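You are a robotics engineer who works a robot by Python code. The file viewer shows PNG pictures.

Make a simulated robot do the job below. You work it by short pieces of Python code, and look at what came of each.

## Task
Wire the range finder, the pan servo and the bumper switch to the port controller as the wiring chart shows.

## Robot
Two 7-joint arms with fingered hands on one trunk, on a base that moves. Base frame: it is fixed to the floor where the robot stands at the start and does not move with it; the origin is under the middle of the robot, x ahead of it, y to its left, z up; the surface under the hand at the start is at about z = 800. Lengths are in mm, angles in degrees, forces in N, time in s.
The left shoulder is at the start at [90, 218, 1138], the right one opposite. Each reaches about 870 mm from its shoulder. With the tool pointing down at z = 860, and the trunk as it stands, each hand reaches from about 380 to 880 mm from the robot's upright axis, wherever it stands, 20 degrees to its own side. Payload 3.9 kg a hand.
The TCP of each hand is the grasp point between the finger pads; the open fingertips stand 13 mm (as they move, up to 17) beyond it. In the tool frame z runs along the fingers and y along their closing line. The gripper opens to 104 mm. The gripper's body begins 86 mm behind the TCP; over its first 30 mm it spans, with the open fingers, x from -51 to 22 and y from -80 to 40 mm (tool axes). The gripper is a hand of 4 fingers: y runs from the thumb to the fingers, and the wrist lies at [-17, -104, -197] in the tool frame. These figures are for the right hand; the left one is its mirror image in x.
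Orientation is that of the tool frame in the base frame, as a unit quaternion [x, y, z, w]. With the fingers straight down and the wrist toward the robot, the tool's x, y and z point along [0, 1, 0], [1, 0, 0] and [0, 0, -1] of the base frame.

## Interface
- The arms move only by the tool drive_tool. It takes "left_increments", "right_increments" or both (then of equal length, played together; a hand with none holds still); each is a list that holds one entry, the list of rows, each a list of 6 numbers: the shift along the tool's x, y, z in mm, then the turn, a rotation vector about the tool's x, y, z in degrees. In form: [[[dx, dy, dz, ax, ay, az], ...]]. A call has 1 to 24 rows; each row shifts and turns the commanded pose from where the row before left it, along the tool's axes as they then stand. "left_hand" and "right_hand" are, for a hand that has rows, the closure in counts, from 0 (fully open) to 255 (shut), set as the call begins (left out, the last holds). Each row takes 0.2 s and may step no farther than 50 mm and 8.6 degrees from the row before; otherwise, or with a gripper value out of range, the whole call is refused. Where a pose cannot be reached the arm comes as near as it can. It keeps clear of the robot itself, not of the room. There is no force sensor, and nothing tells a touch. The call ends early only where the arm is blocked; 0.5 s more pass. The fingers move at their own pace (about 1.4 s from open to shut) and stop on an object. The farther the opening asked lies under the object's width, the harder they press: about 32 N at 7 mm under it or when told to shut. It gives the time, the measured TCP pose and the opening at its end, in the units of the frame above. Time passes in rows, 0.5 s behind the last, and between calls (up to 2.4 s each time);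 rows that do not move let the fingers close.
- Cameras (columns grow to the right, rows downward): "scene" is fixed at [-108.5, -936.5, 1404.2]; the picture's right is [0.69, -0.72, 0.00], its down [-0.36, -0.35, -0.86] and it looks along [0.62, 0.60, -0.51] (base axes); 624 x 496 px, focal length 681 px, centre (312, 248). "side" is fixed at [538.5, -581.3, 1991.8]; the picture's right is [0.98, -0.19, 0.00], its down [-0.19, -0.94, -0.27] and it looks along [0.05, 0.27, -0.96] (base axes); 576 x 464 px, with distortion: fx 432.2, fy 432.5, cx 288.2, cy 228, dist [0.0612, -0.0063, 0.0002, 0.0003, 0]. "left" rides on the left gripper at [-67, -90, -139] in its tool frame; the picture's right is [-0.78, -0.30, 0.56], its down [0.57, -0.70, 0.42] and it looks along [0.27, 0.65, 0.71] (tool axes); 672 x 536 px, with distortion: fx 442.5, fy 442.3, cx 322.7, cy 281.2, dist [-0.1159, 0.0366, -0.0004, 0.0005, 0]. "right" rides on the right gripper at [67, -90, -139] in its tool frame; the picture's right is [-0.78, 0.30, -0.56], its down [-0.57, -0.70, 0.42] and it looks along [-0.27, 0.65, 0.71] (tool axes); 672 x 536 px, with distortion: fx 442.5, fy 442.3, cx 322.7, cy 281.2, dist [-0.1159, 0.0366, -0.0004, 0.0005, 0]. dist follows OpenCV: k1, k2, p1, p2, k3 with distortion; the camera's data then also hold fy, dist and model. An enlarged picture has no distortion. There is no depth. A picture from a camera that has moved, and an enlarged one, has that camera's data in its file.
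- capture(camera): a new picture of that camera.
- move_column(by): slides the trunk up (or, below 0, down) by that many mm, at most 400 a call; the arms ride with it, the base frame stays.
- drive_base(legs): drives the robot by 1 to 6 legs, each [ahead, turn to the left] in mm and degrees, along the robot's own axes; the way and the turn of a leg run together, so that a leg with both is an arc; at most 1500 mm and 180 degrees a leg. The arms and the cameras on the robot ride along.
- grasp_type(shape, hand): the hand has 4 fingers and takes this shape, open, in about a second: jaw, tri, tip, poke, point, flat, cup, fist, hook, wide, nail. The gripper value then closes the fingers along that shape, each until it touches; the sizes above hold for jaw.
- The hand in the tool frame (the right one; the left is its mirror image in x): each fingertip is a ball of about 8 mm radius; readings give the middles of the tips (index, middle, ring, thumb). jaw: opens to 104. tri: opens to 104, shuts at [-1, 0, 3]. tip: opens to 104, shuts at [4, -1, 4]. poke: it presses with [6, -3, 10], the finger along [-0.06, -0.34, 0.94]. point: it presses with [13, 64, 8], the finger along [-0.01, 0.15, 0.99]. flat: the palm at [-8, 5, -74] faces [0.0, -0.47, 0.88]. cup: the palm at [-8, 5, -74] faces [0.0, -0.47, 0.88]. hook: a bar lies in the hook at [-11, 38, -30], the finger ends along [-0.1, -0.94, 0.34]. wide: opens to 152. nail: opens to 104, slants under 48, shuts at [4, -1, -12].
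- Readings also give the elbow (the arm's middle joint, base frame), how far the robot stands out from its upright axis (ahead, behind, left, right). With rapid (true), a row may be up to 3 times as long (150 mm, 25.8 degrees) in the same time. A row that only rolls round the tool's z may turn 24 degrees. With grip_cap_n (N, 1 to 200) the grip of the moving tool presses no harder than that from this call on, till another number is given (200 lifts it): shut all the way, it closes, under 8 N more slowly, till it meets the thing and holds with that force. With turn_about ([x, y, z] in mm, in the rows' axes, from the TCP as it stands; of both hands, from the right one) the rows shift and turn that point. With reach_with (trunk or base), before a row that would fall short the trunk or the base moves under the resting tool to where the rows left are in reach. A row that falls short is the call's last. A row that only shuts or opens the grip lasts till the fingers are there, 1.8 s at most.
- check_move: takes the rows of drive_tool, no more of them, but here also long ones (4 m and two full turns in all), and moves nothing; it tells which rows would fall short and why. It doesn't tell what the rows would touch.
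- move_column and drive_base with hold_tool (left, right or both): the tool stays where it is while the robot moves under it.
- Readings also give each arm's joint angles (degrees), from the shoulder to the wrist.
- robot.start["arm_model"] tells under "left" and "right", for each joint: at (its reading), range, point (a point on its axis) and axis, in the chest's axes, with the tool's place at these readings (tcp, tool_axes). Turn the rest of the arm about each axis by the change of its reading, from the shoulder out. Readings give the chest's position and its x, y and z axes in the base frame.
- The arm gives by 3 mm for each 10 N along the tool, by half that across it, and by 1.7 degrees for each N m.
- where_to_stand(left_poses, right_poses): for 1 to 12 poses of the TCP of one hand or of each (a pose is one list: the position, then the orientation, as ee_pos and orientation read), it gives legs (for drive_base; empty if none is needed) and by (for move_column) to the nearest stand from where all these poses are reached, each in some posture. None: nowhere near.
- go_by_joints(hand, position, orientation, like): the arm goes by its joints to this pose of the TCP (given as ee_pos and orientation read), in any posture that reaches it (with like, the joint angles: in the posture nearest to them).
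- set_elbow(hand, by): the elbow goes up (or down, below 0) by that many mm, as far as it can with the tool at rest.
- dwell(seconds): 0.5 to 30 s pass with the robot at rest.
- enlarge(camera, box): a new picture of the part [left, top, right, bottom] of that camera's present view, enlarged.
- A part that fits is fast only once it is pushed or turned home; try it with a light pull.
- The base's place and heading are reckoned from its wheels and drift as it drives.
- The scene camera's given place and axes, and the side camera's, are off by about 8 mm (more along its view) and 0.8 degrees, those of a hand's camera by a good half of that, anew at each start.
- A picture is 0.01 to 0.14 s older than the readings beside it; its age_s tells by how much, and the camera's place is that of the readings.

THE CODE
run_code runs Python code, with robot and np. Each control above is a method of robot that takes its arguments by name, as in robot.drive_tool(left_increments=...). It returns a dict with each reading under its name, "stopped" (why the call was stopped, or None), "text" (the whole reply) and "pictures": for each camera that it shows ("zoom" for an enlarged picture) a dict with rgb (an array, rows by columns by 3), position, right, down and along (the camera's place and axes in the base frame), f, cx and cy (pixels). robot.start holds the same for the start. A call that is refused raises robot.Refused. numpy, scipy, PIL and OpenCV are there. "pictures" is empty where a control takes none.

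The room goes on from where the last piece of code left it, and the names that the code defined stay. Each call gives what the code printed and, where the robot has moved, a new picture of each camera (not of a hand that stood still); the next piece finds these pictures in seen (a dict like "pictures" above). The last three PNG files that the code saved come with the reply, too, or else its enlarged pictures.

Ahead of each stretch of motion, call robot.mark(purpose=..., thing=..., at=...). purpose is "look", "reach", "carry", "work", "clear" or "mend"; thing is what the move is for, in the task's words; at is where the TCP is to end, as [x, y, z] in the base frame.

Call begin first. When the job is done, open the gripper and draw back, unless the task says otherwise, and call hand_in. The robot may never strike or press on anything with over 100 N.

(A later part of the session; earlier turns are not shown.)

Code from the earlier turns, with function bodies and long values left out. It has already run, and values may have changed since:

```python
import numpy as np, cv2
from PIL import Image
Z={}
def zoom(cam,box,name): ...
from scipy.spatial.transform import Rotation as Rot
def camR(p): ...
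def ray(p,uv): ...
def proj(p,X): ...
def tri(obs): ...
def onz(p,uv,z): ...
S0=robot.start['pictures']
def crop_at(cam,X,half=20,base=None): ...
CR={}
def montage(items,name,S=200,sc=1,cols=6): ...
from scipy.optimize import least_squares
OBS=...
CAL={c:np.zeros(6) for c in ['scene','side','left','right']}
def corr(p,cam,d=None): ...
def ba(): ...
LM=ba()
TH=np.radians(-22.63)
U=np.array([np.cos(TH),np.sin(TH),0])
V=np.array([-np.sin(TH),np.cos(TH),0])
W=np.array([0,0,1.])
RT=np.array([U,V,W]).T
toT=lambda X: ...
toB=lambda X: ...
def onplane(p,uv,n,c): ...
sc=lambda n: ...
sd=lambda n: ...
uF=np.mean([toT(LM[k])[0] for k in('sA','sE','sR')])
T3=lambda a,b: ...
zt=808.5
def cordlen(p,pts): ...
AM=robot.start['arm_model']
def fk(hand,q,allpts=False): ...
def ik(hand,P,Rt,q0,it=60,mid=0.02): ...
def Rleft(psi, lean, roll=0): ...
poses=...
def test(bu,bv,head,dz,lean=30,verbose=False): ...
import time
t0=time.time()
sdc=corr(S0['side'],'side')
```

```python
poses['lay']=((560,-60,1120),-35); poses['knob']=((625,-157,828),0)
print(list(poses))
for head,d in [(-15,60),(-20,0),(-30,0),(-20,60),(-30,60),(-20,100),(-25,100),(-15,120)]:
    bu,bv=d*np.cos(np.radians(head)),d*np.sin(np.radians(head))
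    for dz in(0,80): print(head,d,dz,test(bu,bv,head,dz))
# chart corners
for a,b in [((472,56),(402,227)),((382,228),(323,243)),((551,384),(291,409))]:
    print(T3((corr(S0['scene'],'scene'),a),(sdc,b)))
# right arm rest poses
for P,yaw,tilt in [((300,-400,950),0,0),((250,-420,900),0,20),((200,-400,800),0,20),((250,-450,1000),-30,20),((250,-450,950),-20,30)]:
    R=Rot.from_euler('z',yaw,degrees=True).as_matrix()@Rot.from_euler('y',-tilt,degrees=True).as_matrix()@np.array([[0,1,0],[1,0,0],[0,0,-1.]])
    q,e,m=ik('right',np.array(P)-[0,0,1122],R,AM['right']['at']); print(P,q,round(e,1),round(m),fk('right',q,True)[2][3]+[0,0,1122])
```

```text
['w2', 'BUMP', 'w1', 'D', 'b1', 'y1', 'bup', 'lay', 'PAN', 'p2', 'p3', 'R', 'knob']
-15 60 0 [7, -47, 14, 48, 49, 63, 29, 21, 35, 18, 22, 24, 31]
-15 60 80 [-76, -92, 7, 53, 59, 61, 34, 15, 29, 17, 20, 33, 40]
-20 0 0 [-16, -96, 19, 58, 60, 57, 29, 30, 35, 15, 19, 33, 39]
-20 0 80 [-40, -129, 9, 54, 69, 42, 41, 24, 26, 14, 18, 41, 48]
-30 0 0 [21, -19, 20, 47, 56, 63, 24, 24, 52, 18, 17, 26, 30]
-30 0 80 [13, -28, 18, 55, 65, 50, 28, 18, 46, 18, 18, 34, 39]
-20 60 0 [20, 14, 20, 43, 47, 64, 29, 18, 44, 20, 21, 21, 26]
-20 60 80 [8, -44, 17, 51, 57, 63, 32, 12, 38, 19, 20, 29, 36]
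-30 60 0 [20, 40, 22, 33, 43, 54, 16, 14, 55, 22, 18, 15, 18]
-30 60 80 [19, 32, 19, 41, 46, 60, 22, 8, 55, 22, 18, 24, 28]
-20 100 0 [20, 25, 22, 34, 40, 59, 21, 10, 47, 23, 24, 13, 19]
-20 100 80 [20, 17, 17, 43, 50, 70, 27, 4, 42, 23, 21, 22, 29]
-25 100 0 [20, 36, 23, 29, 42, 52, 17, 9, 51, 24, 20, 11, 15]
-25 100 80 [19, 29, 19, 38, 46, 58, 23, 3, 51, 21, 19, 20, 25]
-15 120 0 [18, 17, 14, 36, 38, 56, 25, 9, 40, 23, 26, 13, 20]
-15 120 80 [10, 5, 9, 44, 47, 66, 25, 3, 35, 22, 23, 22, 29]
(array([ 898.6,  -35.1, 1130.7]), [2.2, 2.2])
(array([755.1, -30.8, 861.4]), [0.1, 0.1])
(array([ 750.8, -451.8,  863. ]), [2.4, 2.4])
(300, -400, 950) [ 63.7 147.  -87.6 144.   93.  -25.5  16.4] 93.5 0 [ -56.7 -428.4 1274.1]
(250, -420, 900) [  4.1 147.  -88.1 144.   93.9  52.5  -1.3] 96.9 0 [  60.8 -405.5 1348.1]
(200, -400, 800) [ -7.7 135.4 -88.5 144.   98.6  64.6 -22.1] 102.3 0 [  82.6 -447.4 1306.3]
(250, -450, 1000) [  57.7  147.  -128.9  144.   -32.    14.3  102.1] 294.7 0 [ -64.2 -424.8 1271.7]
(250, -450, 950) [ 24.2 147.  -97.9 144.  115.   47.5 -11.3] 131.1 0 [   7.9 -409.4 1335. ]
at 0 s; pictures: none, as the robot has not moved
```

```python
from scipy.spatial.transform import Slerp, RotationSpline
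from scipy.interpolate import PchipInterpolator
print(test(68,-6,-31.4,0))
ST={'r':robot.start}
def pose(hand,r=None):
    r=r or ST['r']; return np.array(r[hand+'_ee_pos'],float),Rot.from_quat(r[hand+'_orientation']).as_matrix()
CMD={h:pose(h) for h in('left','right')}
def mkrows(start,wps,step=40,astep=7,ease=True):
    """smooth path through waypoints [(P,R)] (reading frame); returns rows"""
    pts=[start]+list(wps); s=[0]
    for (p0,R0),(p1,R1) in zip(pts,pts[1:]):
        s.append(s[-1]+max(np.linalg.norm(p1-p0)/step,np.degrees(Rot.from_matrix(R0.T@R1).magnitude())/astep,1e-3))
    s=np.array(s); fp=PchipInterpolator(s,np.array([p for p,_ in pts])); fr=Slerp(s,Rot.from_matrix(np.array([R for _,R in pts])))
    n=max(1,int(np.ceil(s[-1]-1e-6)))
    while True:
        t=np.linspace(0,1,n+1)
        if ease and n>=4:
            w=np.ones(n);w[0]=w[-1]=0.45; w[1]=w[-2]=0.8; t=np.r_[0,np.cumsum(w)]/w.sum()
        t=np.clip(t*s[-1],0,s[-1]); P=fp(t);R=fr(t).as_matrix()
        rows=[list(R[i].T@(P[i+1]-P[i]))+list(np.degrees(Rot.from_matrix(R[i].T@R[i+1]).as_rotvec())) for i in range(n)]
        a=np.array(rows)
        if np.linalg.norm(a[:,:3],axis=1).max()<=min(49.5,step*1.25) and np.linalg.norm(a[:,3:],axis=1).max()<=min(8.5,astep*1.25): return [[float(x) for x in r] for r in rows]
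        n+=1
def apply_rows(ps,rows):
    P,R=ps
    for r in rows: P=P+R@np.array(r[:3]); R=R@Rot.from_rotvec(np.radians(r[3:])).as_matrix()
    return P,R
def play(hand,rows,grip=None,**kw):
    for i in range(0,len(rows),24):
        a={hand+'_increments':[rows[i:i+24]]}
        if grip is not None and i==0: a[hand+'_hand']=int(grip)
        r=robot.drive_tool(**a,**kw); ST['r']=r; CMD[hand]=apply_rows(CMD[hand],rows[i:i+24])
        P,R=pose(hand); e=P-CMD[hand][0]; ea=np.degrees(Rot.from_matrix(R@CMD[hand][1].T).as_rotvec())
        print('t',r['t'],'stopped',r['stopped'],'err',e,ea,'w',r[hand+'_width'],'q',r[hand+'_joint angles'])
        if r['stopped'] or np.linalg.norm(e)>15: print(r['text']); raise RuntimeError('stopped')
    return r
Rd=np.array([[0,1,0],[1,0,0],[0,0,-1.]])
Rr=Rot.from_euler('z',-20,degrees=True).as_matrix()@Rot.from_euler('y',-25,degrees=True).as_matrix()@Rd
rows=mkrows(CMD['right'],[(np.array([500,-500,960.]),Rr)])
print(robot.check_move(right_increments=[rows])['text'])
robot.mark(purpose='reach',thing='knob in front of port A',at=[516,-386,900])
r=robot.grasp_type(shape='tip',hand='left'); ST['r']=r; print(r['text'])
```

```text
[19, 37, 21, 32, 41, 48, 14, 11, 56, 23, 20, 13, 18]
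every row is in reach
right fingertips at the last pose, as now bent (base frame): [[554.0, -506.0, 982.0], [548.0, -528.0, 982.0], [537.0, -550.0, 985.0], [448.0, -480.0, 933.0]]
t: 0.9
left_ee_pos: [574.9, 68.0, 1159.9]
left_orientation: [0.707, 0.708, -0.001, 0.0]
left_width: 98.2
left_shape: tip
left_fingertips: [[-12.1, 58.0, 3.3], [11.1, -3.9, -41.7], [30.2, -7.6, -50.2], [-0.3, -59.8, 1.4]]
left_joint angles: [78.9, 45.7, -37.9, 109.3, 61.3, -108.8, 64.5]
left_elbow: [354.7, 342.5, 1145.8]
right_ee_pos: [515.3, -328.9, 1130.5]
right_orientation: [0.708, 0.707, 0.002, -0.001]
right_width: 103.1
right_shape: jaw
right_fingertips: [[12.5, 59.2, 2.8], [-11.4, 59.1, 3.6], [-35.8, 59.7, -0.4], [0.3, -59.7, 1.1]]
right_joint angles: [48.7, 109.7, -23.6, 124.7, 96.5, -70.4, 42.0]
right_elbow: [103.7, -490.8, 1234.7]
trunk travel left (down, up): [-575.0, 365.0]
robot x, y, heading: [-0.1, -2.6, 0.2]
stands out: [642.0, 235.0, 417.0, 569.0]
chest position: [0.1, -0.1, 1122.0]
chest axes: [[1.0, 0.0, -0.0001], [0.0, 1.0, 0.0001], [0.0001, -0.0001, 1.0]]
at 1 s; pictures: scene, left, side
```

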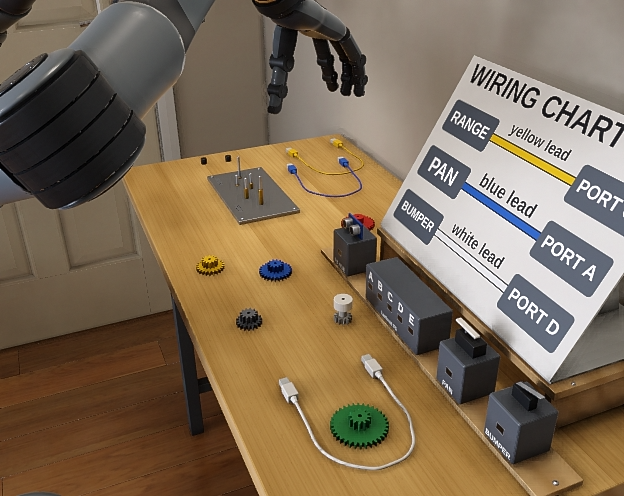

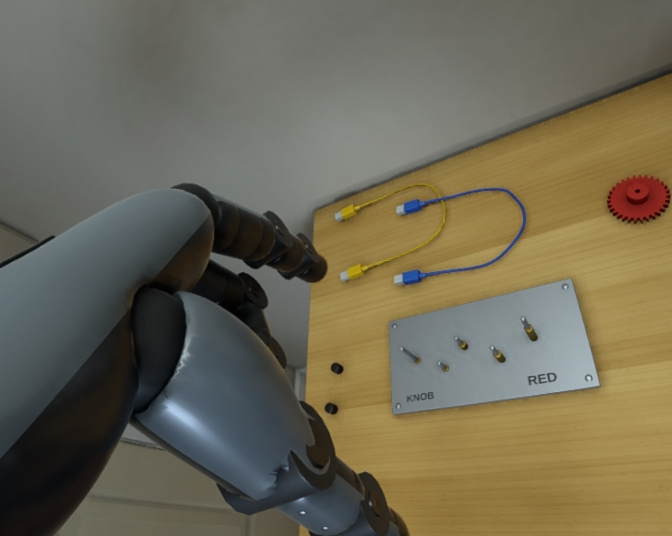

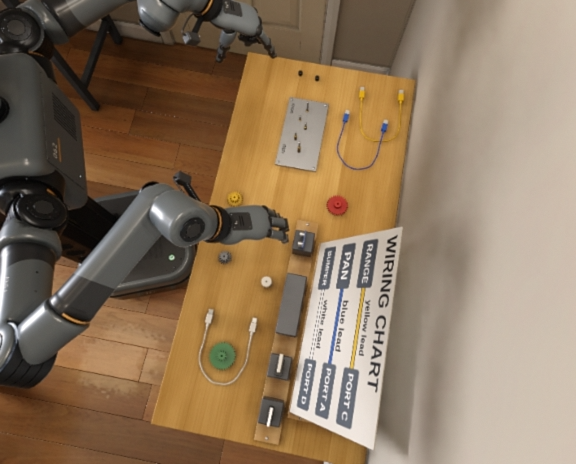

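```python
L0=dict(seen)
robot.mark(purpose='clear',thing='right hand, out of the way of the leads',at=[500,-500,960])
play('right',rows)
robot.mark(purpose='reach',thing='port controller (working stand)',at=[460,-455,1160])
r=robot.drive_base(legs=[[70,-54]]); ST['r']=r; print(r['text'])
CMD={h:pose(h) for h in('left','right')}
print(toT(CMD['left'][0]))
```

```text
t 3.0 stopped None err [-1.3  3.   0.8] [-0.1  0.1  0.1] w 103.9 q [60.5, 129.1, -96.2, 127.8, -5.9, -24.7, 118.1]
t: 6.0
left_ee_pos: [450.1, -456.4, 1160.3]
left_orientation: [0.952, 0.307, 0.0, 0.0]
left_width: 98.1
left_shape: tip
left_fingertips: [[-12.1, 58.0, 3.3], [10.8, -3.5, -45.8], [29.9, -7.3, -53.5], [-0.3, -59.8, 1.4]]
left_joint angles: [78.8, 45.7, -37.9, 109.3, 61.3, -108.8, 64.5]
left_elbow: [544.4, -114.8, 1147.1]
right_ee_pos: [-53.5, -725.5, 961.2]
right_orientation: [0.967, 0.135, 0.029, 0.214]
right_width: 103.9
right_shape: jaw
right_fingertips: [[12.5, 59.2, 2.8], [-11.4, 59.1, 3.6], [-34.6, 59.8, 0.2], [0.3, -59.7, 1.1]]
right_joint angles: [60.5, 129.2, -96.2, 127.8, -5.9, -24.6, 118.1]
right_elbow: [-318.1, -320.1, 1250.9]
trunk travel left (down, up): [-575.0, 365.0]
robot x, y, heading: [58.2, -27.8, -53.9]
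stands out: [642.0, 244.0, 417.0, 560.0]
chest position: [58.7, -29.9, 1122.8]
chest axes: [[0.5846, -0.8113, 0.0001], [0.8113, 0.5846, 0.0002], [-0.0002, -0.0001, 1.0]]
[ 591.1 -248.1 1160.3]
at 6 s; pictures: scene, right, left, side
```

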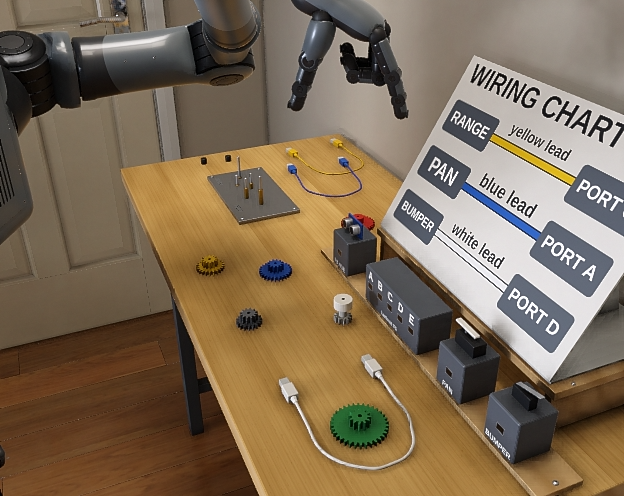

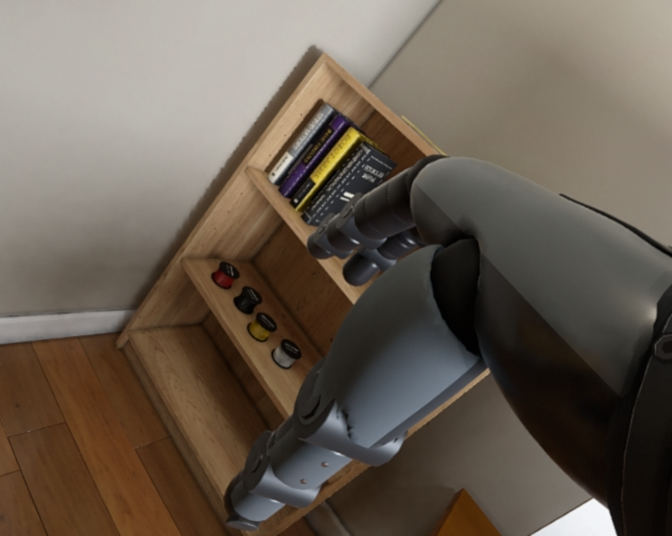

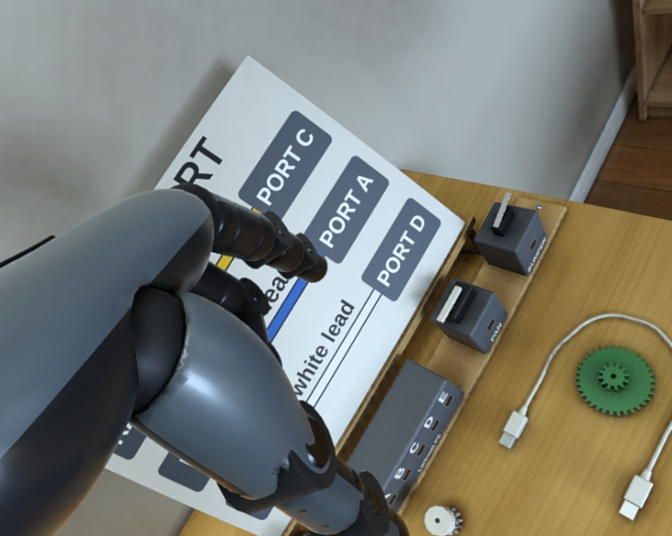

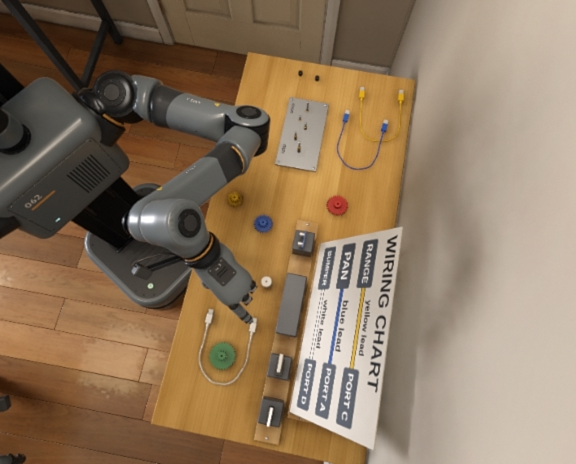

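```python
LM['sB']=toB([675.2,-176.3,835.7]);LM['sC']=toB([675.2,-206.3,835.7]);LM['sD']=toB([675.2,-236.3,835.7]);LM['sP']=toB([675.2,-361.7,835.7]);LM['sU']=toB([675.2,-467,835.7])
OBS+=[('sB','scene',Z['s12_ports'],(195.7,202.3),0),('sC','scene',Z['s12_ports'],(269.8,284.5),0),('sD','scene',Z['s12_ports'],(348,371),0)]
EP=np.zeros(3)
def Emat(e=None):
    e=EP if e is None else e
    return Rot.from_euler('z',e[2],degrees=True).as_matrix(),np.array([e[0],e[1],0])
def corr(p,cam,d=None,ep=1,e=None):
    d=CAL[cam] if d is None else d
    R=camR(p); q=dict(p); R2=R@Rot.from_rotvec(np.radians(d[3:])).as_matrix(); P=np.array(p['position'])+R@d[:3]
    if cam in('left','right') and ep==1:
        Re,te=Emat(e); P=Re@P+te; R2=Re@R2
    q['position']=P; q['right'],q['down'],q['along']=R2.T; return q
def grab(cam,X,zoomf=4):
    p=seen[cam] if cam in seen else S0[cam]
    if cam=='left' and 'LEFTPIC' in globals(): p=LEFTPIC
    uv=proj(corr(p,cam),X)[0]; H,Wd=p['rgb'].shape[:2]
    if not(0<uv[0]<Wd and 0<uv[1]<H): return None
    w=Wd/zoomf;h=H/zoomf
    l=int(np.clip(uv[0]-w/2,0,Wd-w-1));t=int(np.clip(uv[1]-h/2,0,H-h-1))
    return robot.enlarge(camera=cam,box=[l,t,int(l+w),int(t+h)])['pictures']['zoom']
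def tiles(items,name,S=240,cols=4):
    T=[]
    for lab,cam,p,X in items:
        uv=proj(corr(p,cam),X)[0]; x0,y0=int(uv[0]-S/2),int(uv[1]-S/2)
        a=np.array(Image.fromarray(p['rgb']).crop((x0,y0,x0+S,y0+S))); cv2.putText(a,lab,(2,12),0,0.42,(0,255,255),1)
        cv2.drawMarker(a,(int(round(uv[0]-x0)),int(round(uv[1]-y0))),(255,0,255),cv2.MARKER_CROSS,7,1)
        CR[lab]=(p,x0,y0,cam,len(T)%cols*S,len(T)//cols*S); T.append(a)
    while len(T)%cols: T.append(np.zeros_like(T[0]))
    Image.fromarray(np.vstack([np.hstack(T[i:i+cols]) for i in range(0,len(T),cols)])).save(name)
items=[]
for k in ['green','knob','sc_rowR','sU','sP','sE','sD','sC']:
    items.append((k+'/left','left',grab('left',LM[k],5),LM[k]))
for k in ['sU','sP']: items.append((k+'/scene','scene',grab('scene',LM[k],6),LM[k]))
items.append(('blue/side','side',grab('side',LM['blue'],6),LM['blue']))
tiles(items,'m1.png')
```

```text
at 6 s; pictures: m1.png
```

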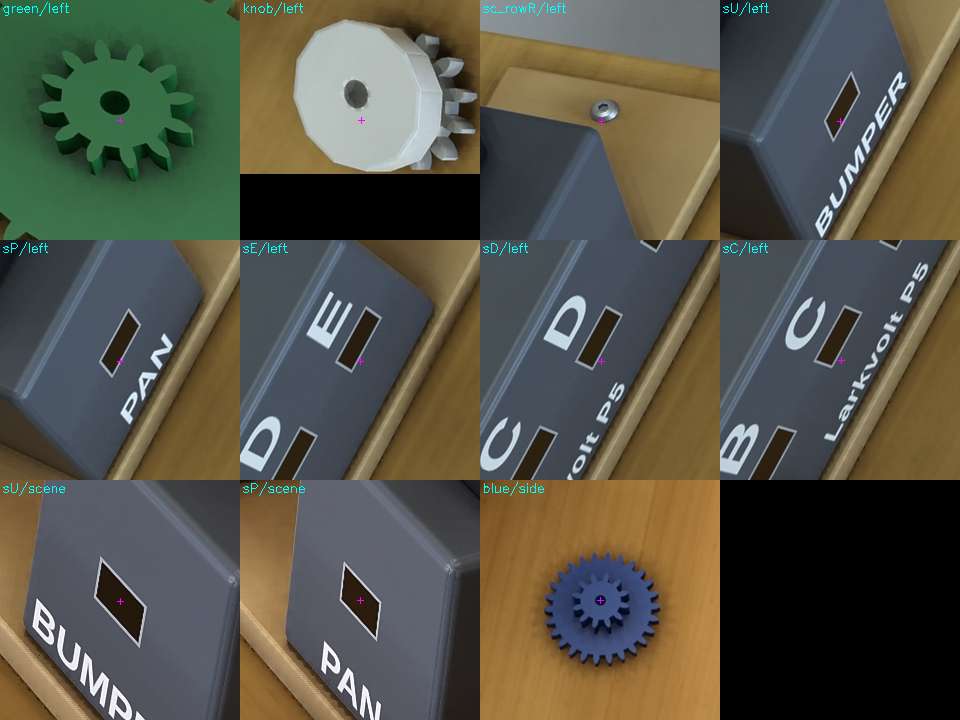

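```python
from scipy import ndimage as ndi
def darkblob(p,uv,rad=60,frac=0.5):
    g=p['rgb'].astype(float); b=ndi.gaussian_filter(g.mean(2),0.6); x,y=int(round(uv[0])),int(round(uv[1]))
    y0,x0=max(0,y-rad),max(0,x-rad); sub=b[y0:y+rad,x0:x+rad]; lo=np.median(b[y-2:y+3,x-2:x+3]); hi=np.median(sub)
    lab,n=ndi.label(sub<lo+frac*(hi-lo)); m=ndi.binary_fill_holes(lab==lab[y-y0,x-x0]); yy,xx=np.nonzero(m)
    return (xx.mean()+x0,yy.mean()+y0),int(m.sum())
def addobs(d,refine=True,ep=1):
    for lab,uv in d.items():
        p,x0,y0,cam,ox,oy=CR[lab]; q=(x0+uv[0]-ox,y0+uv[1]-oy); k=lab.split('/')[0]
        if refine and not k.startswith(('sc_','pl','knob')):
            q2,n=darkblob(p,q); print(lab,np.array(q2)-q,n)
            if np.linalg.norm(np.array(q2)-q)<3: q=q2
        OBS.append((k,cam,p,q,ep))
addobs({'green/left':(114,103),'knob/left':(356,95),'sc_rowR/left':(603,109),'sU/left':(842,107),'sP/left':(120,343),'sE/left':(358,340),'sD/left':(599,338),'sC/left':(838,337),'sU/scene':(120,601),'sP/scene':(360,601),'blue/side':(600,600)})
PN={}
def ba(verbose=True):
    global EP
    L=sorted({o[0] for o in OBS}); cams=list(CAL)
    X0=[LM[k] if k in LM else tri([(corr(o[2],o[1],ep=o[4]),o[3]) for o in OBS if o[0]==k])[0] for k in L]
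    key=lambda o:(o[1],)+tuple(np.round(o[2]['position'],1))
    views=sorted({key(o) for o in OBS if o[1]=='left'}); nv=len(views); vi={v:i for i,v in enumerate(views)}
    pre=[]
    for o in OBS:
        R=camR(o[2]); _,v=ray(o[2],o[3]); pre.append((L.index(o[0]),cams.index(o[1]),vi.get(key(o),-1),R,np.array(o[2]['position']),R.T@v,o[1] in('left','right') and o[4]==1))
    def f(x):
        C=x[:24].reshape(4,6); Re,te=Emat(x[24:27]); N=x[27:27+6*nv].reshape(-1,6); P=x[27+6*nv:].reshape(-1,3); r=[]
        RC=Rot.from_rotvec(np.radians(C[:,3:])).as_matrix(); RN=Rot.from_rotvec(np.radians(N[:,3:])).as_matrix()
        for li,ci,v,R,pos,vc,e in pre:
            R2=R@RC[ci]; o=pos+R@C[ci,:3]
            if v>=0: R2=R2@RN[v]; o=o+N[v,:3]
            if e: o=Re@o+te; R2=Re@R2
            d=R2.T@(P[li]-o); dist=d@vc; r+=list((d-dist*vc)[:2]/(0.1+dist*0.0002))
        for i,c in enumerate(cams):
            s=(5,0.5) if c in('scene','side') else (2.7,0.28); r+=list(C[i,:3]/s[0])+list(C[i,3:]/s[1])
        r+=list(x[24:27]/[10,10,1])+list((N/[0.6,0.6,0.6,0.1,0.1,0.1]).ravel())
        D=dict(zip(L,P))
        for grp in [('blue','yel','grey','green'),('pl1','pl2','pl3','pl4'),('sR','sA','sB','sC','sD','sE','sP','sU'),('sc_rowL','sc_rowR')]:
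            g=np.array([D[k][2] for k in grp]); r+=list((g-g.mean())/0.1)
        S=np.array([toT(D[k]) for k in('sR','sA','sB','sC','sD','sE','sP','sU')]); c=np.polyfit(S[:,1],S[:,0],1); r+=list((S[:,0]-np.polyval(c,S[:,1]))/0.1)
        return np.array(r)
    s=least_squares(f,np.concatenate([CAL[c] for c in cams]+[EP,np.zeros(6*nv)]+X0),loss='soft_l1',f_scale=2)
    for i,c in enumerate(cams): CAL[c]=s.x[6*i:6*i+6]
    EP=s.x[24:27]; LM.update(dict(zip(L,s.x[27+6*nv:].reshape(-1,3))))
    for v,n in zip(views,s.x[27:27+6*nv].reshape(-1,6)): PN[v]=n
    print('cost',round(s.cost,1),'max',np.abs(s.fun).max().round(1),'EP',EP.round(2).tolist())
    if verbose:
        for c in CAL: print(c,np.round(CAL[c],2).tolist())
        for v in views: print(v[1:],PN[v].round(2).tolist())
        print({k:toT(LM[k]).round(1).tolist() for k in L})
ba()
```

```text
green/left [ 0.4 -0.6] 551
sU/left [-0.3 -0.6] 699
sP/left [-0.3 -0.2] 802
sE/left [ 0.1 -0.7] 857
sD/left [-0.4 -0.4] 856
sC/left [-0.4 -0.6] 856
sU/scene [-0.3  0.7] 1646
sP/scene [-0.1 -0.2] 1186
blue/side [-0.1 -0.3] 79
cost 14.1 max 1.8 EP [-3.01, 1.81, 0.32]
scene [7.18, 4.21, 2.81, 0.45, -0.89, 0.28]
side [-1.37, -2.38, 1.77, 0.28, 0.08, 0.33]
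left [-1.5, -0.41, 2.23, 0.01, -0.13, -0.33]
right [1.39, 2.18, -3.96, -0.16, 0.34, 0.46]
(np.float64(343.6), np.float64(-423.1), np.float64(1300.3)) [-0.01, 0.01, 0.03, 0.01, 0.0, -0.02]
(np.float64(484.8), np.float64(1.8), np.float64(1300.5)) [0.11, 0.08, -0.05, -0.01, -0.02, -0.02]
{'blue': [579.4, 8.2, 815.1], 'green': [550.1, -366.2, 815.1], 'grey': [494.1, -109.3, 815.1], 'knob': [625.3, -157.9, 834.3], 'pl1': [690.2, 203.7, 806.2], 'pl2': [584.3, 203.8, 806.2], 'pl3': [584.0, 416.3, 806.2], 'pl4': [690.3, 416.4, 806.2], 'red': [778.7, 103.9, 815.2], 'sA': [675.9, -146.7, 836.1], 'sB': [675.9, -176.6, 836.1], 'sC': [675.9, -206.7, 836.1], 'sD': [675.9, -236.8, 836.1], 'sE': [675.9, -266.9, 836.1], 'sP': [675.8, -362.1, 836.1], 'sR': [675.9, -36.4, 836.0], 'sU': [675.8, -467.3, 836.1], 'sc_rowL': [705.5, 29.8, 805.2], 'sc_rowR': [705.4, -533.3, 805.2], 'yel': [482.8, 65.5, 815.1]}
at 6 s; pictures: none, as the robot has not moved
```

```python
def T2R(P,R):
    Re,te=Emat(); return Re.T@(toB(P)-te),Re.T@RT@R
def R2T(P,R):
    Re,te=Emat(); return toT(Re@P+te),RT.T@Re@R
def nowT(r=None): return R2T(*pose('left',r))
def cmdT(): return R2T(*CMD['left'])
def tipsT(r=None):
    r=r or ST['r']; P,R=nowT(r); return P+np.array(r['left_fingertips'])@R.T
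def at(pt,R,off):  # TCP pose that puts tool point off at pt
    return np.array(pt,float)-R@np.array(off,float),R
def plan(wps,step=40,astep=7,ease=True): return mkrows(CMD['left'],[T2R(P,R) for P,R in wps],step,astep,ease)
def go(wps,grip=None,step=40,astep=7,ease=True,mark=None,check=True,**kw):
    rows=plan(wps,step,astep,ease)
    if check and len(rows)<=24:
        t=robot.check_move(left_increments=[rows])['text']
        if not t.startswith('every row is in reach'): print(t); raise RuntimeError('not in reach')
    if mark: robot.mark(purpose=mark[0],thing=mark[1],at=[float(x) for x in T2R(*wps[-1])[0].round()])
    r=play('left',rows,grip,**kw); t=tipsT()
    print('n',len(rows),'tips tool',r['left_fingertips'][0],r['left_fingertips'][3],'| T index',t[0],'thumb',t[3],'mid',(t[0]+t[3])/2)
    return r
OFF=np.array([-4.5,-1,4])
R0=Rleft(0,30)
r=go([at((622,-158,885),R0,OFF)],grip=135,mark=('reach','knob in front of port A'))
print(r['text'])
```

```text
t 8.4 stopped None err [ 0.8  1.6 -0.1] [-0.1 -0.3 -0.1] w 48.5 q [36.9, 72.0, -50.2, 130.7, 37.6, -52.7, 6.8]
n 10 tips tool [-9.8, 31.4, 4.2] [-0.1, -34.1, 2.7] | T index [ 617.6 -188.6  882. ] thumb [ 625.3 -123.1  888.2] mid [ 621.5 -155.9  885.1]
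t: 8.4
left_ee_pos: [516.3, -389.9, 890.6]
left_orientation: [0.946, -0.193, 0.256, 0.052]
left_width: 48.5
left_shape: tip
left_fingertips: [[-9.8, 31.4, 4.2], [10.8, -3.5, -45.8], [29.9, -7.3, -53.5], [-0.1, -34.1, 2.7]]
left_joint angles: [36.9, 72.0, -50.2, 130.7, 37.6, -52.7, 6.8]
left_elbow: [566.9, 77.6, 1063.2]
right_ee_pos: [-53.5, -725.6, 961.2]
right_orientation: [0.967, 0.135, 0.029, 0.214]
right_width: 103.9
right_shape: jaw
right_fingertips: [[12.5, 59.2, 2.8], [-11.4, 59.1, 3.6], [-34.6, 59.8, 0.2], [0.3, -59.7, 1.1]]
right_joint angles: [60.5, 129.1, -96.3, 127.8, -6.2, -24.7, 118.3]
right_elbow: [-316.9, -318.3, 1250.9]
left joints allow a turn about the tool's z of: [220.0, -150.0]
trunk travel left (down, up): [-575.0, 365.0]
robot x, y, heading: [58.2, -27.8, -53.9]
stands out: [598.0, 244.0, 543.0, 560.0]
chest position: [59.1, -29.7, 1122.7]
chest axes: [[0.5847, -0.8113, -0.0003], [0.8113, 0.5847, 0.0], [0.0002, -0.0002, 1.0]]
at 8 s; pictures: scene, left, side
```

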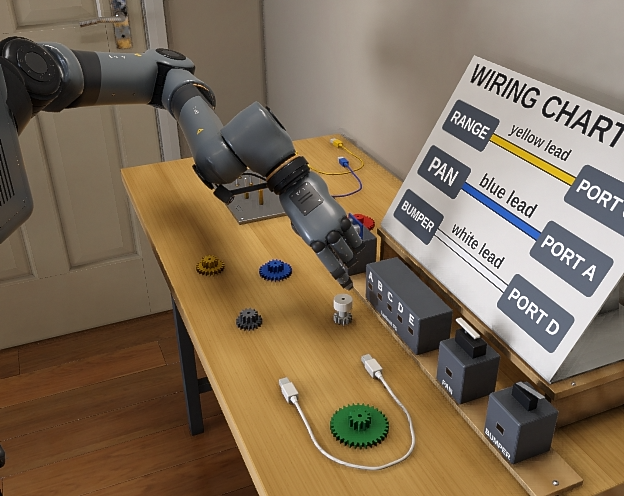

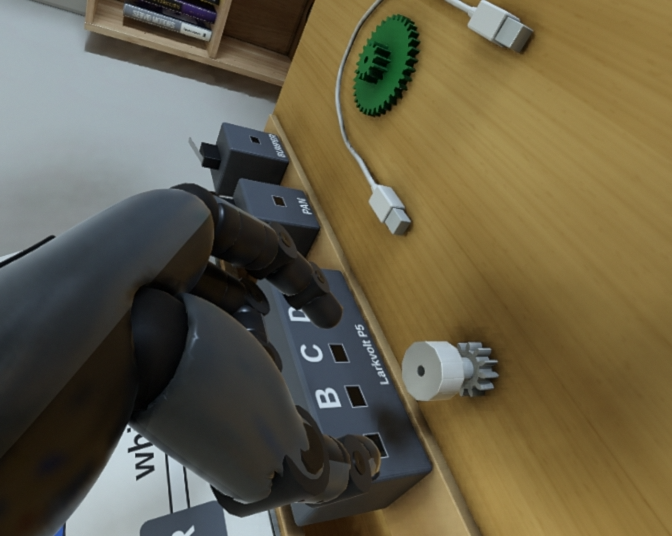

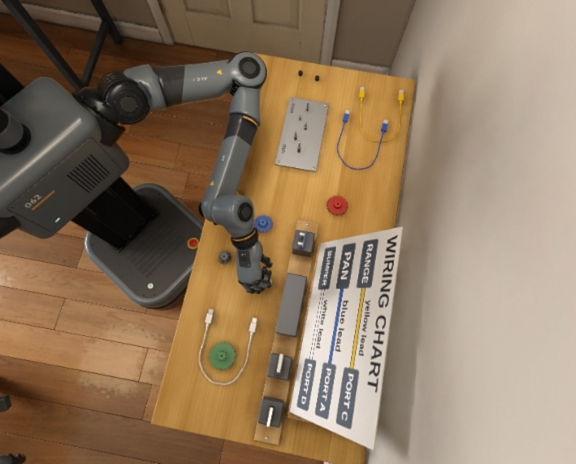

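```python
LEFTPIC=seen['left']
items=[]
for k in ['green','knob','sU','sP','sC','sB']:
    items.append((k+'/left','left',grab('left',LM[k],3),LM[k]))
t=tipsT()
for n,X in(('index',t[0]),('thumb',t[3])):
    items.append((n+'/left','left',grab('left',toB(X),3),toB(X)))
    items.append((n+'/scene','scene',grab('scene',toB(X),6),toB(X)))
    items.append((n+'/side','side',grab('side',toB(X),6),toB(X)))
tiles(items,'m1.png')
Z['l_w2']=grab('left',toB([612,-280,803]),6); Z['l_w1']=grab('left',toB([492,-280,803]),5)
Image.fromarray(np.hstack([Z['l_w2']['rgb'],Z['l_w1']['rgb']])).save('m2.png')
Image.fromarray(grab('scene',toB(t[0])+[0,10,25],4)['rgb']).save('m3.png')
```

```text
at 8 s; pictures: m1.png, m2.png, m3.png
```

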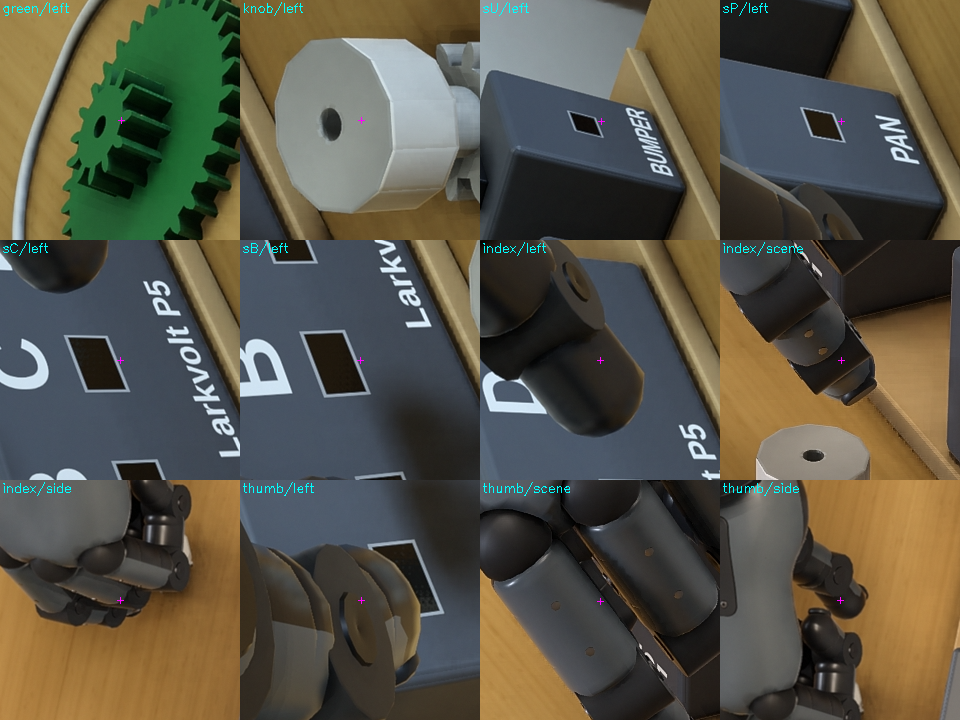

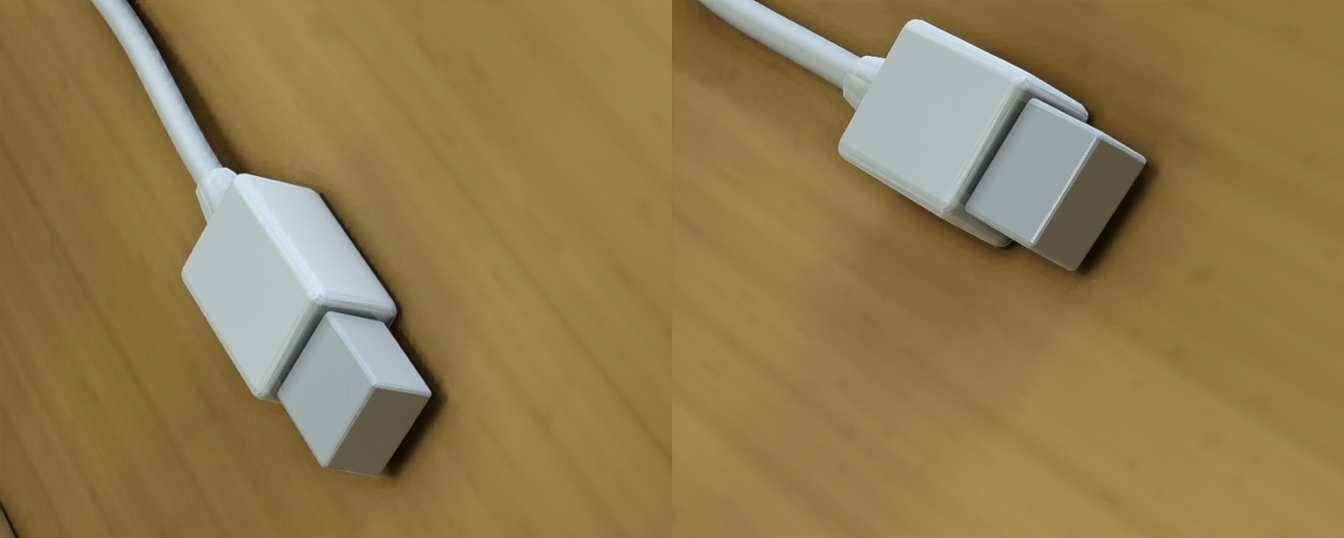

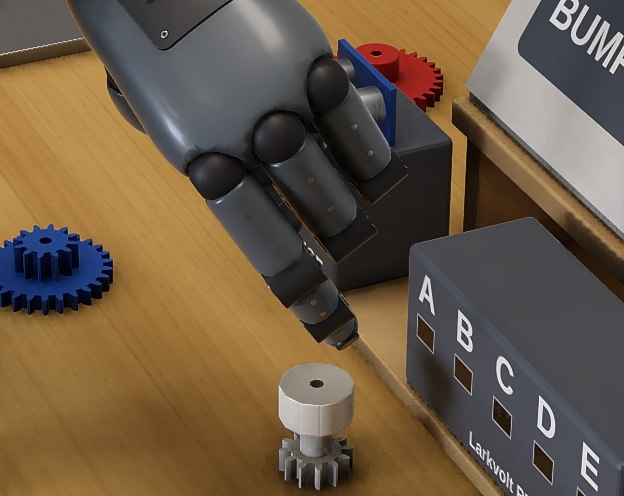

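```python
addobs({'green/left':(99.5,126),'knob/left':(331,125),'sU/left':(586,124),'sP/left':(823,124),'sC/left':(97,364),'sB/left':(335,363)})
ba()
```

```text
green/left [0.1 0.1] 169
sU/left [-1.2 -0.2] 341
sP/left [-0.8  0.4] 644
sC/left [-0.7 -0.5] 1817
sB/left [-0.6 -0. ] 2239
cost 16.2 max 1.9 EP [-1.78, 3.72, 0.34]
scene [5.98, 1.87, 5.32, 0.45, -0.77, 0.32]
side [-1.31, -2.46, 3.5, 0.25, 0.11, 0.45]
left [-1.41, -3.2, 2.16, 0.08, 0.01, -0.24]
right [2.55, 1.68, -4.23, -0.19, 0.47, 0.54]
(np.float64(343.6), np.float64(-423.1), np.float64(1300.3)) [0.12, 0.1, 0.19, 0.01, -0.04, -0.01]
(np.float64(433.3), np.float64(-257.7), np.float64(978.1)) [-0.13, -0.09, -0.28, 0.01, 0.07, 0.02]
(np.float64(484.8), np.float64(1.8), np.float64(1300.5)) [0.06, 0.05, 0.03, -0.01, -0.02, -0.04]
{'blue': [580.6, 7.1, 818.4], 'green': [550.5, -365.7, 818.4], 'grey': [495.4, -109.7, 818.4], 'knob': [625.9, -158.3, 837.4], 'pl1': [691.3, 201.4, 809.5], 'pl2': [585.8, 201.8, 809.5], 'pl3': [586.0, 413.2, 809.5], 'pl4': [691.8, 413.1, 809.5], 'red': [779.2, 101.9, 818.6], 'sA': [676.3, -147.3, 839.4], 'sB': [676.2, -177.3, 839.4], 'sC': [676.1, -207.2, 839.4], 'sD': [676.1, -237.1, 839.4], 'sE': [676.0, -267.0, 839.4], 'sP': [675.8, -361.8, 839.4], 'sR': [676.5, -37.6, 839.4], 'sU': [675.5, -466.6, 839.4], 'sc_rowL': [706.1, 28.2, 808.6], 'sc_rowR': [704.8, -532.4, 808.6], 'yel': [484.5, 64.3, 818.4]}
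at 8 s; pictures: none, as the robot has not moved
```

```python
def plugR(yaw,pitch=0,roll=0): return Rot.from_euler('ZYX',[yaw,-pitch,roll],degrees=True).as_matrix()
def tipc(name,D):  # origin: middle of the tip's front face
    Lt,Wt,Ht=D; return np.array([0 if name[0]=='f' else -Lt,(1 if name[2]=='L' else -1)*Wt/2,(1 if name[1]=='t' else -1)*Ht/2])
o2=[('left',Z['l_w2'],{'ftL':(375,386),'ftR':(324,466),'fbL':(431,392),'fbR':(379,474),'rtL':(328,311),'rtR':(277,394),'rbL':(386,322)}),
    ('scene',Z['s12_w2'],{'ftL':(199,196),'ftR':(289,171),'fbL':(197,245)})]
o1=[('left',Z['l_w1'],{'ftL':(426,135),'ftR':(361,244),'fbL':(474,158),'fbR':(403,270),'rtL':(358,98),'rtR':(293,208)}),('scene',Z['s_white'],{'ftL':(79,140),'ftR':(107,132)})]
def res_plug(obs,P,R,D):
    r=[]
    for cam,p,d in obs:
        q=corr(p,cam)
        for n,uv in d.items():
            X=toB(P+R@tipc(n,D)); o,v=ray(q,uv); e=X-o; e=e-(e@v)*v; r+=list(e@camR(q)[:,:2])
    return r
s=least_squares(lambda x:res_plug(o2,x[:3],plugR(x[3]),x[8:])+res_plug(o1,x[4:7],plugR(x[7]),x[8:]),[612,-258,805,90,491,-258,805,90,13,12,8])
print(s.x.round(2).tolist(),np.abs(s.fun).max())
DT=s.x[8:]; W2=(s.x[:3],plugR(s.x[3])); W1=(s.x[4:7],plugR(s.x[7]))
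DB=[23,14.5,11.5]
def boxedges(x0,x1,w,h):
    c=np.array([[x,y,z] for x in(x0,x1) for y in(-w/2,w/2) for z in(-h/2,h/2)])
    return [(c[i],c[j]) for i in range(8) for j in range(i) if bin(i^j).count('1')==1]
def draw(p,cam,plugs=(),pts=(),socks=(),balls=(),img=None):
    a=(p['rgb'] if img is None else img).copy(); q=corr(p,cam); I=lambda X:tuple(int(v) for v in np.round(proj(q,toB(X))[0]*16))
    for P,R in plugs:
        for A,B in boxedges(0,-DT[0],DT[1],DT[2])+boxedges(-DT[0],-DT[0]-DB[0],DB[1],DB[2]): cv2.line(a,I(P+R@A),I(P+R@B),(255,0,255),1,cv2.LINE_AA,4)
    for S in socks:
        c=[S+np.array([0,y*6.9,z*4.75]) for y,z in((1,1),(1,-1),(-1,-1),(-1,1))]
        for i in range(4): cv2.line(a,I(c[i]),I(c[i-1]),(0,255,0),1,cv2.LINE_AA,4)
    for X in pts: cv2.circle(a,I(X),32,(0,255,255),1,cv2.LINE_AA,4)
    for X in balls:
        d=(toB(X)-q['position'])@q['along']; cv2.circle(a,I(X),int(16*8*q['f']/d),(0,255,255),1,cv2.LINE_AA,4)
    return a
def save(name,*ims):
    h=max(i.shape[0] for i in ims); Image.fromarray(np.hstack([np.pad(i,((0,h-i.shape[0]),(0,0),(0,0))) for i in ims])).save(name)
save('m1.png',draw(Z['l_w2'],'left',[W2]),draw(Z['s12_w2'],'scene',[W2]))
t=tipsT()
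save('m2.png',draw(CR['index/left'][0],'left',balls=t),draw(CR['index/scene'][0],'scene',balls=t))
```

```text
[613.83, -256.24, 805.73, 90.04, 494.11, -256.03, 805.67, 91.16, 12.46, 11.2, 7.38] 0.42859232658712865
at 8 s; pictures: m1.png, m2.png
```

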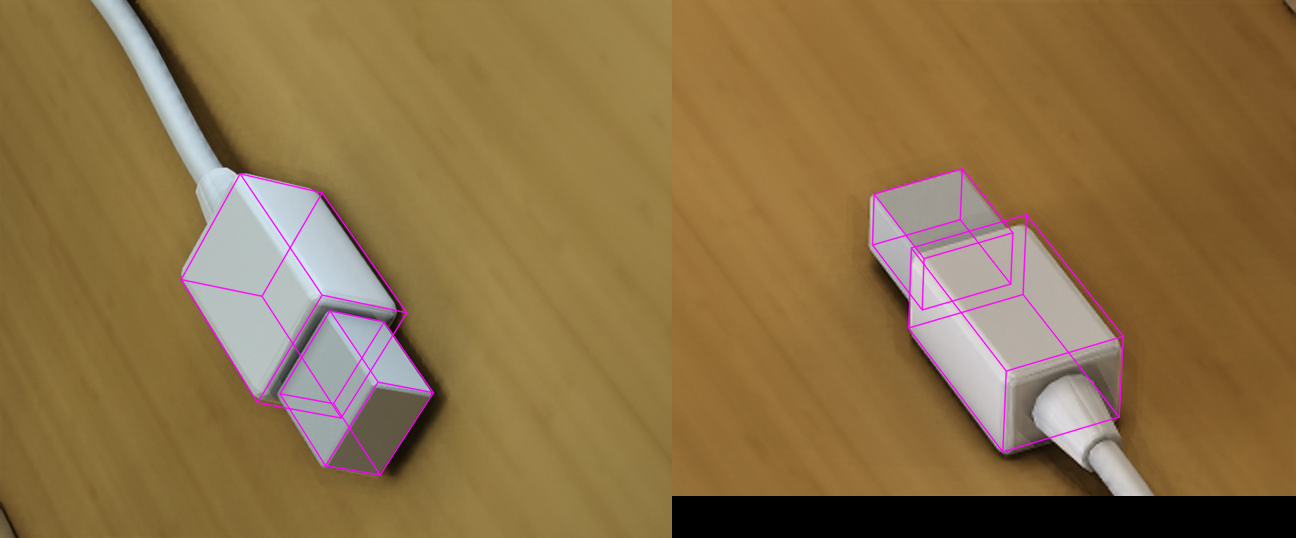

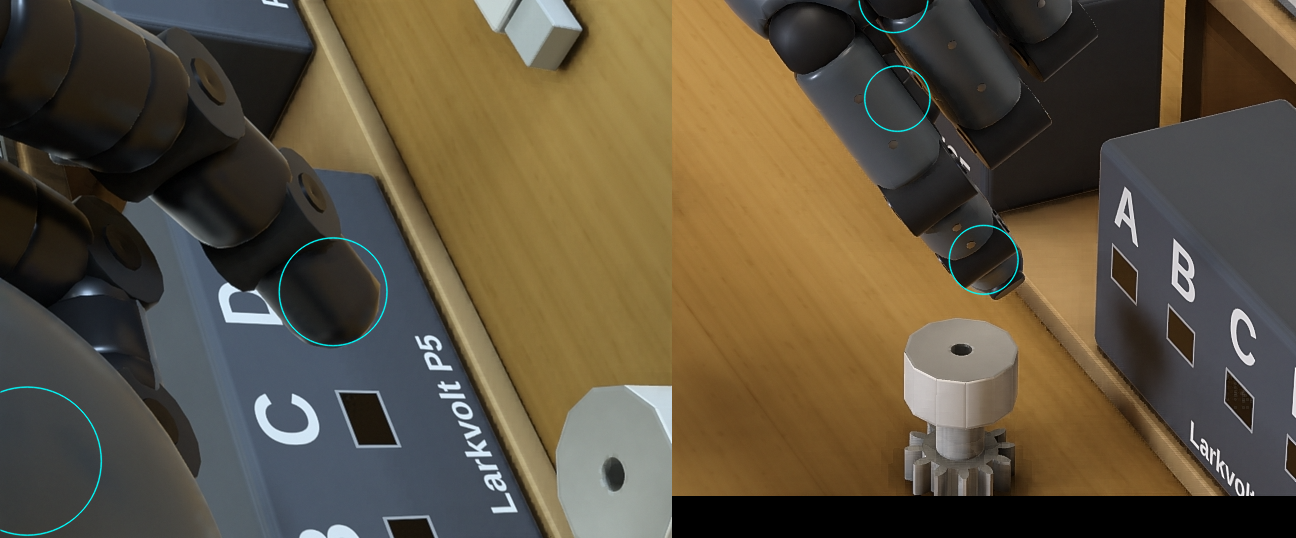

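```python
def pinch(idx,thb):
    idx=np.array(idx,float);thb=np.array(thb,float); y=idx-thb;y/=np.linalg.norm(y); z=np.array([0,0,1.])-y*y[2]; z/=np.linalg.norm(z)
    return (idx+thb)/2,np.array([np.cross(y,z),y,z]).T
OK_,RK=pinch([-8.8,20.5,4.2],[0,-23,3])
Rk=Rleft(0,30)@RK.T
K0=toT(LM['knob'])
r=go([at((K0[0]-1,K0[1],858),Rk,OK_),at((K0[0],K0[1],831.5),Rk,OK_)],step=14,astep=5,mark=('reach','knob in front of port A'))
LEFTPIC=seen['left'] if False else None
```

```text
t 9.9 stopped None err [-0.4 -0.2 -1.5] [ 0.1 -0.2  0.1] w 48.5 q [26.9, 65.0, -51.7, 125.8, 16.0, -49.4, 21.6]
n 5 tips tool [-9.8, 31.4, 4.2] [-0.1, -34.1, 2.7] | T index [ 626.6 -191.7  830.8] thumb [ 623.6 -125.6  828.9] mid [ 625.1 -158.7  829.8]
at 10 s; pictures: scene, left, side
```

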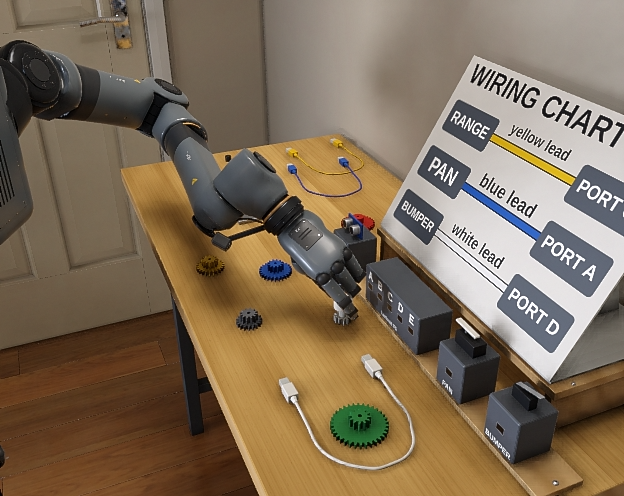

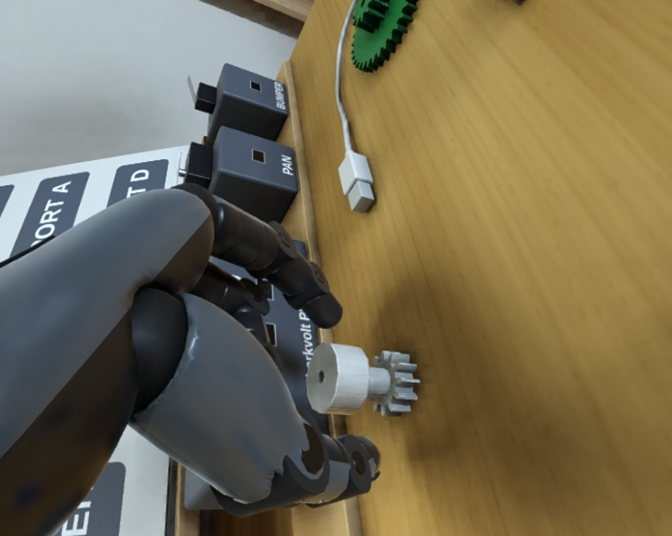

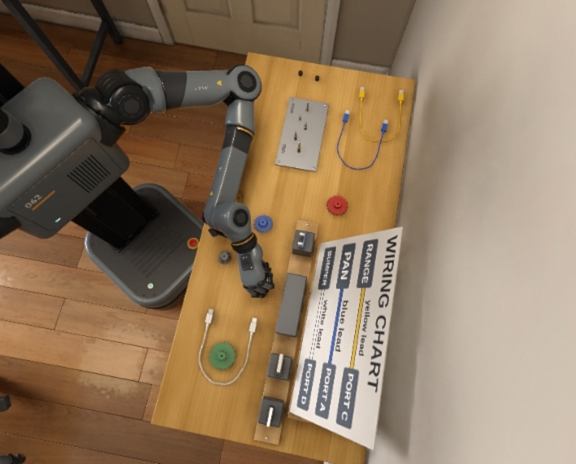

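```python
LEFTPIC=seen['left']
items=[(k+'/left','left',grab('left',LM[k],3),LM[k]) for k in ['knob','sU','sP']]
X=toB(W2[0]); Z['l_w2b']=grab('left',X,6)
tiles(items,'m1.png',cols=3)
t=tipsT()
save('m2.png',draw(Z['l_w2b'],'left',[W2]),draw(items[0][2],'left',balls=t))
r=play('left',[[0]*6],grip=255,grip_cap_n=7); print(r['left_fingertips'],tipsT())
```

```text
t 11.8 stopped None err [-0.3 -0.5 -1.4] [ 0.1 -0.2  0.1] w 25.9 q [27.0, 65.1, -51.7, 125.8, 16.1, -49.4, 21.6]
[[-7.5, 18.2, 3.5], [11.0, -3.3, -50.5], [29.6, -7.2, -58.4], [1.3, -21.0, 2.1]] [[ 626.3 -178.6  831. ]
 [ 611.4 -152.5  884.1]
 [ 622.7 -144.8  899.6]
 [ 626.8 -138.4  831.8]]
at 12 s; pictures: scene, left, side, m1.png, m2.png
```

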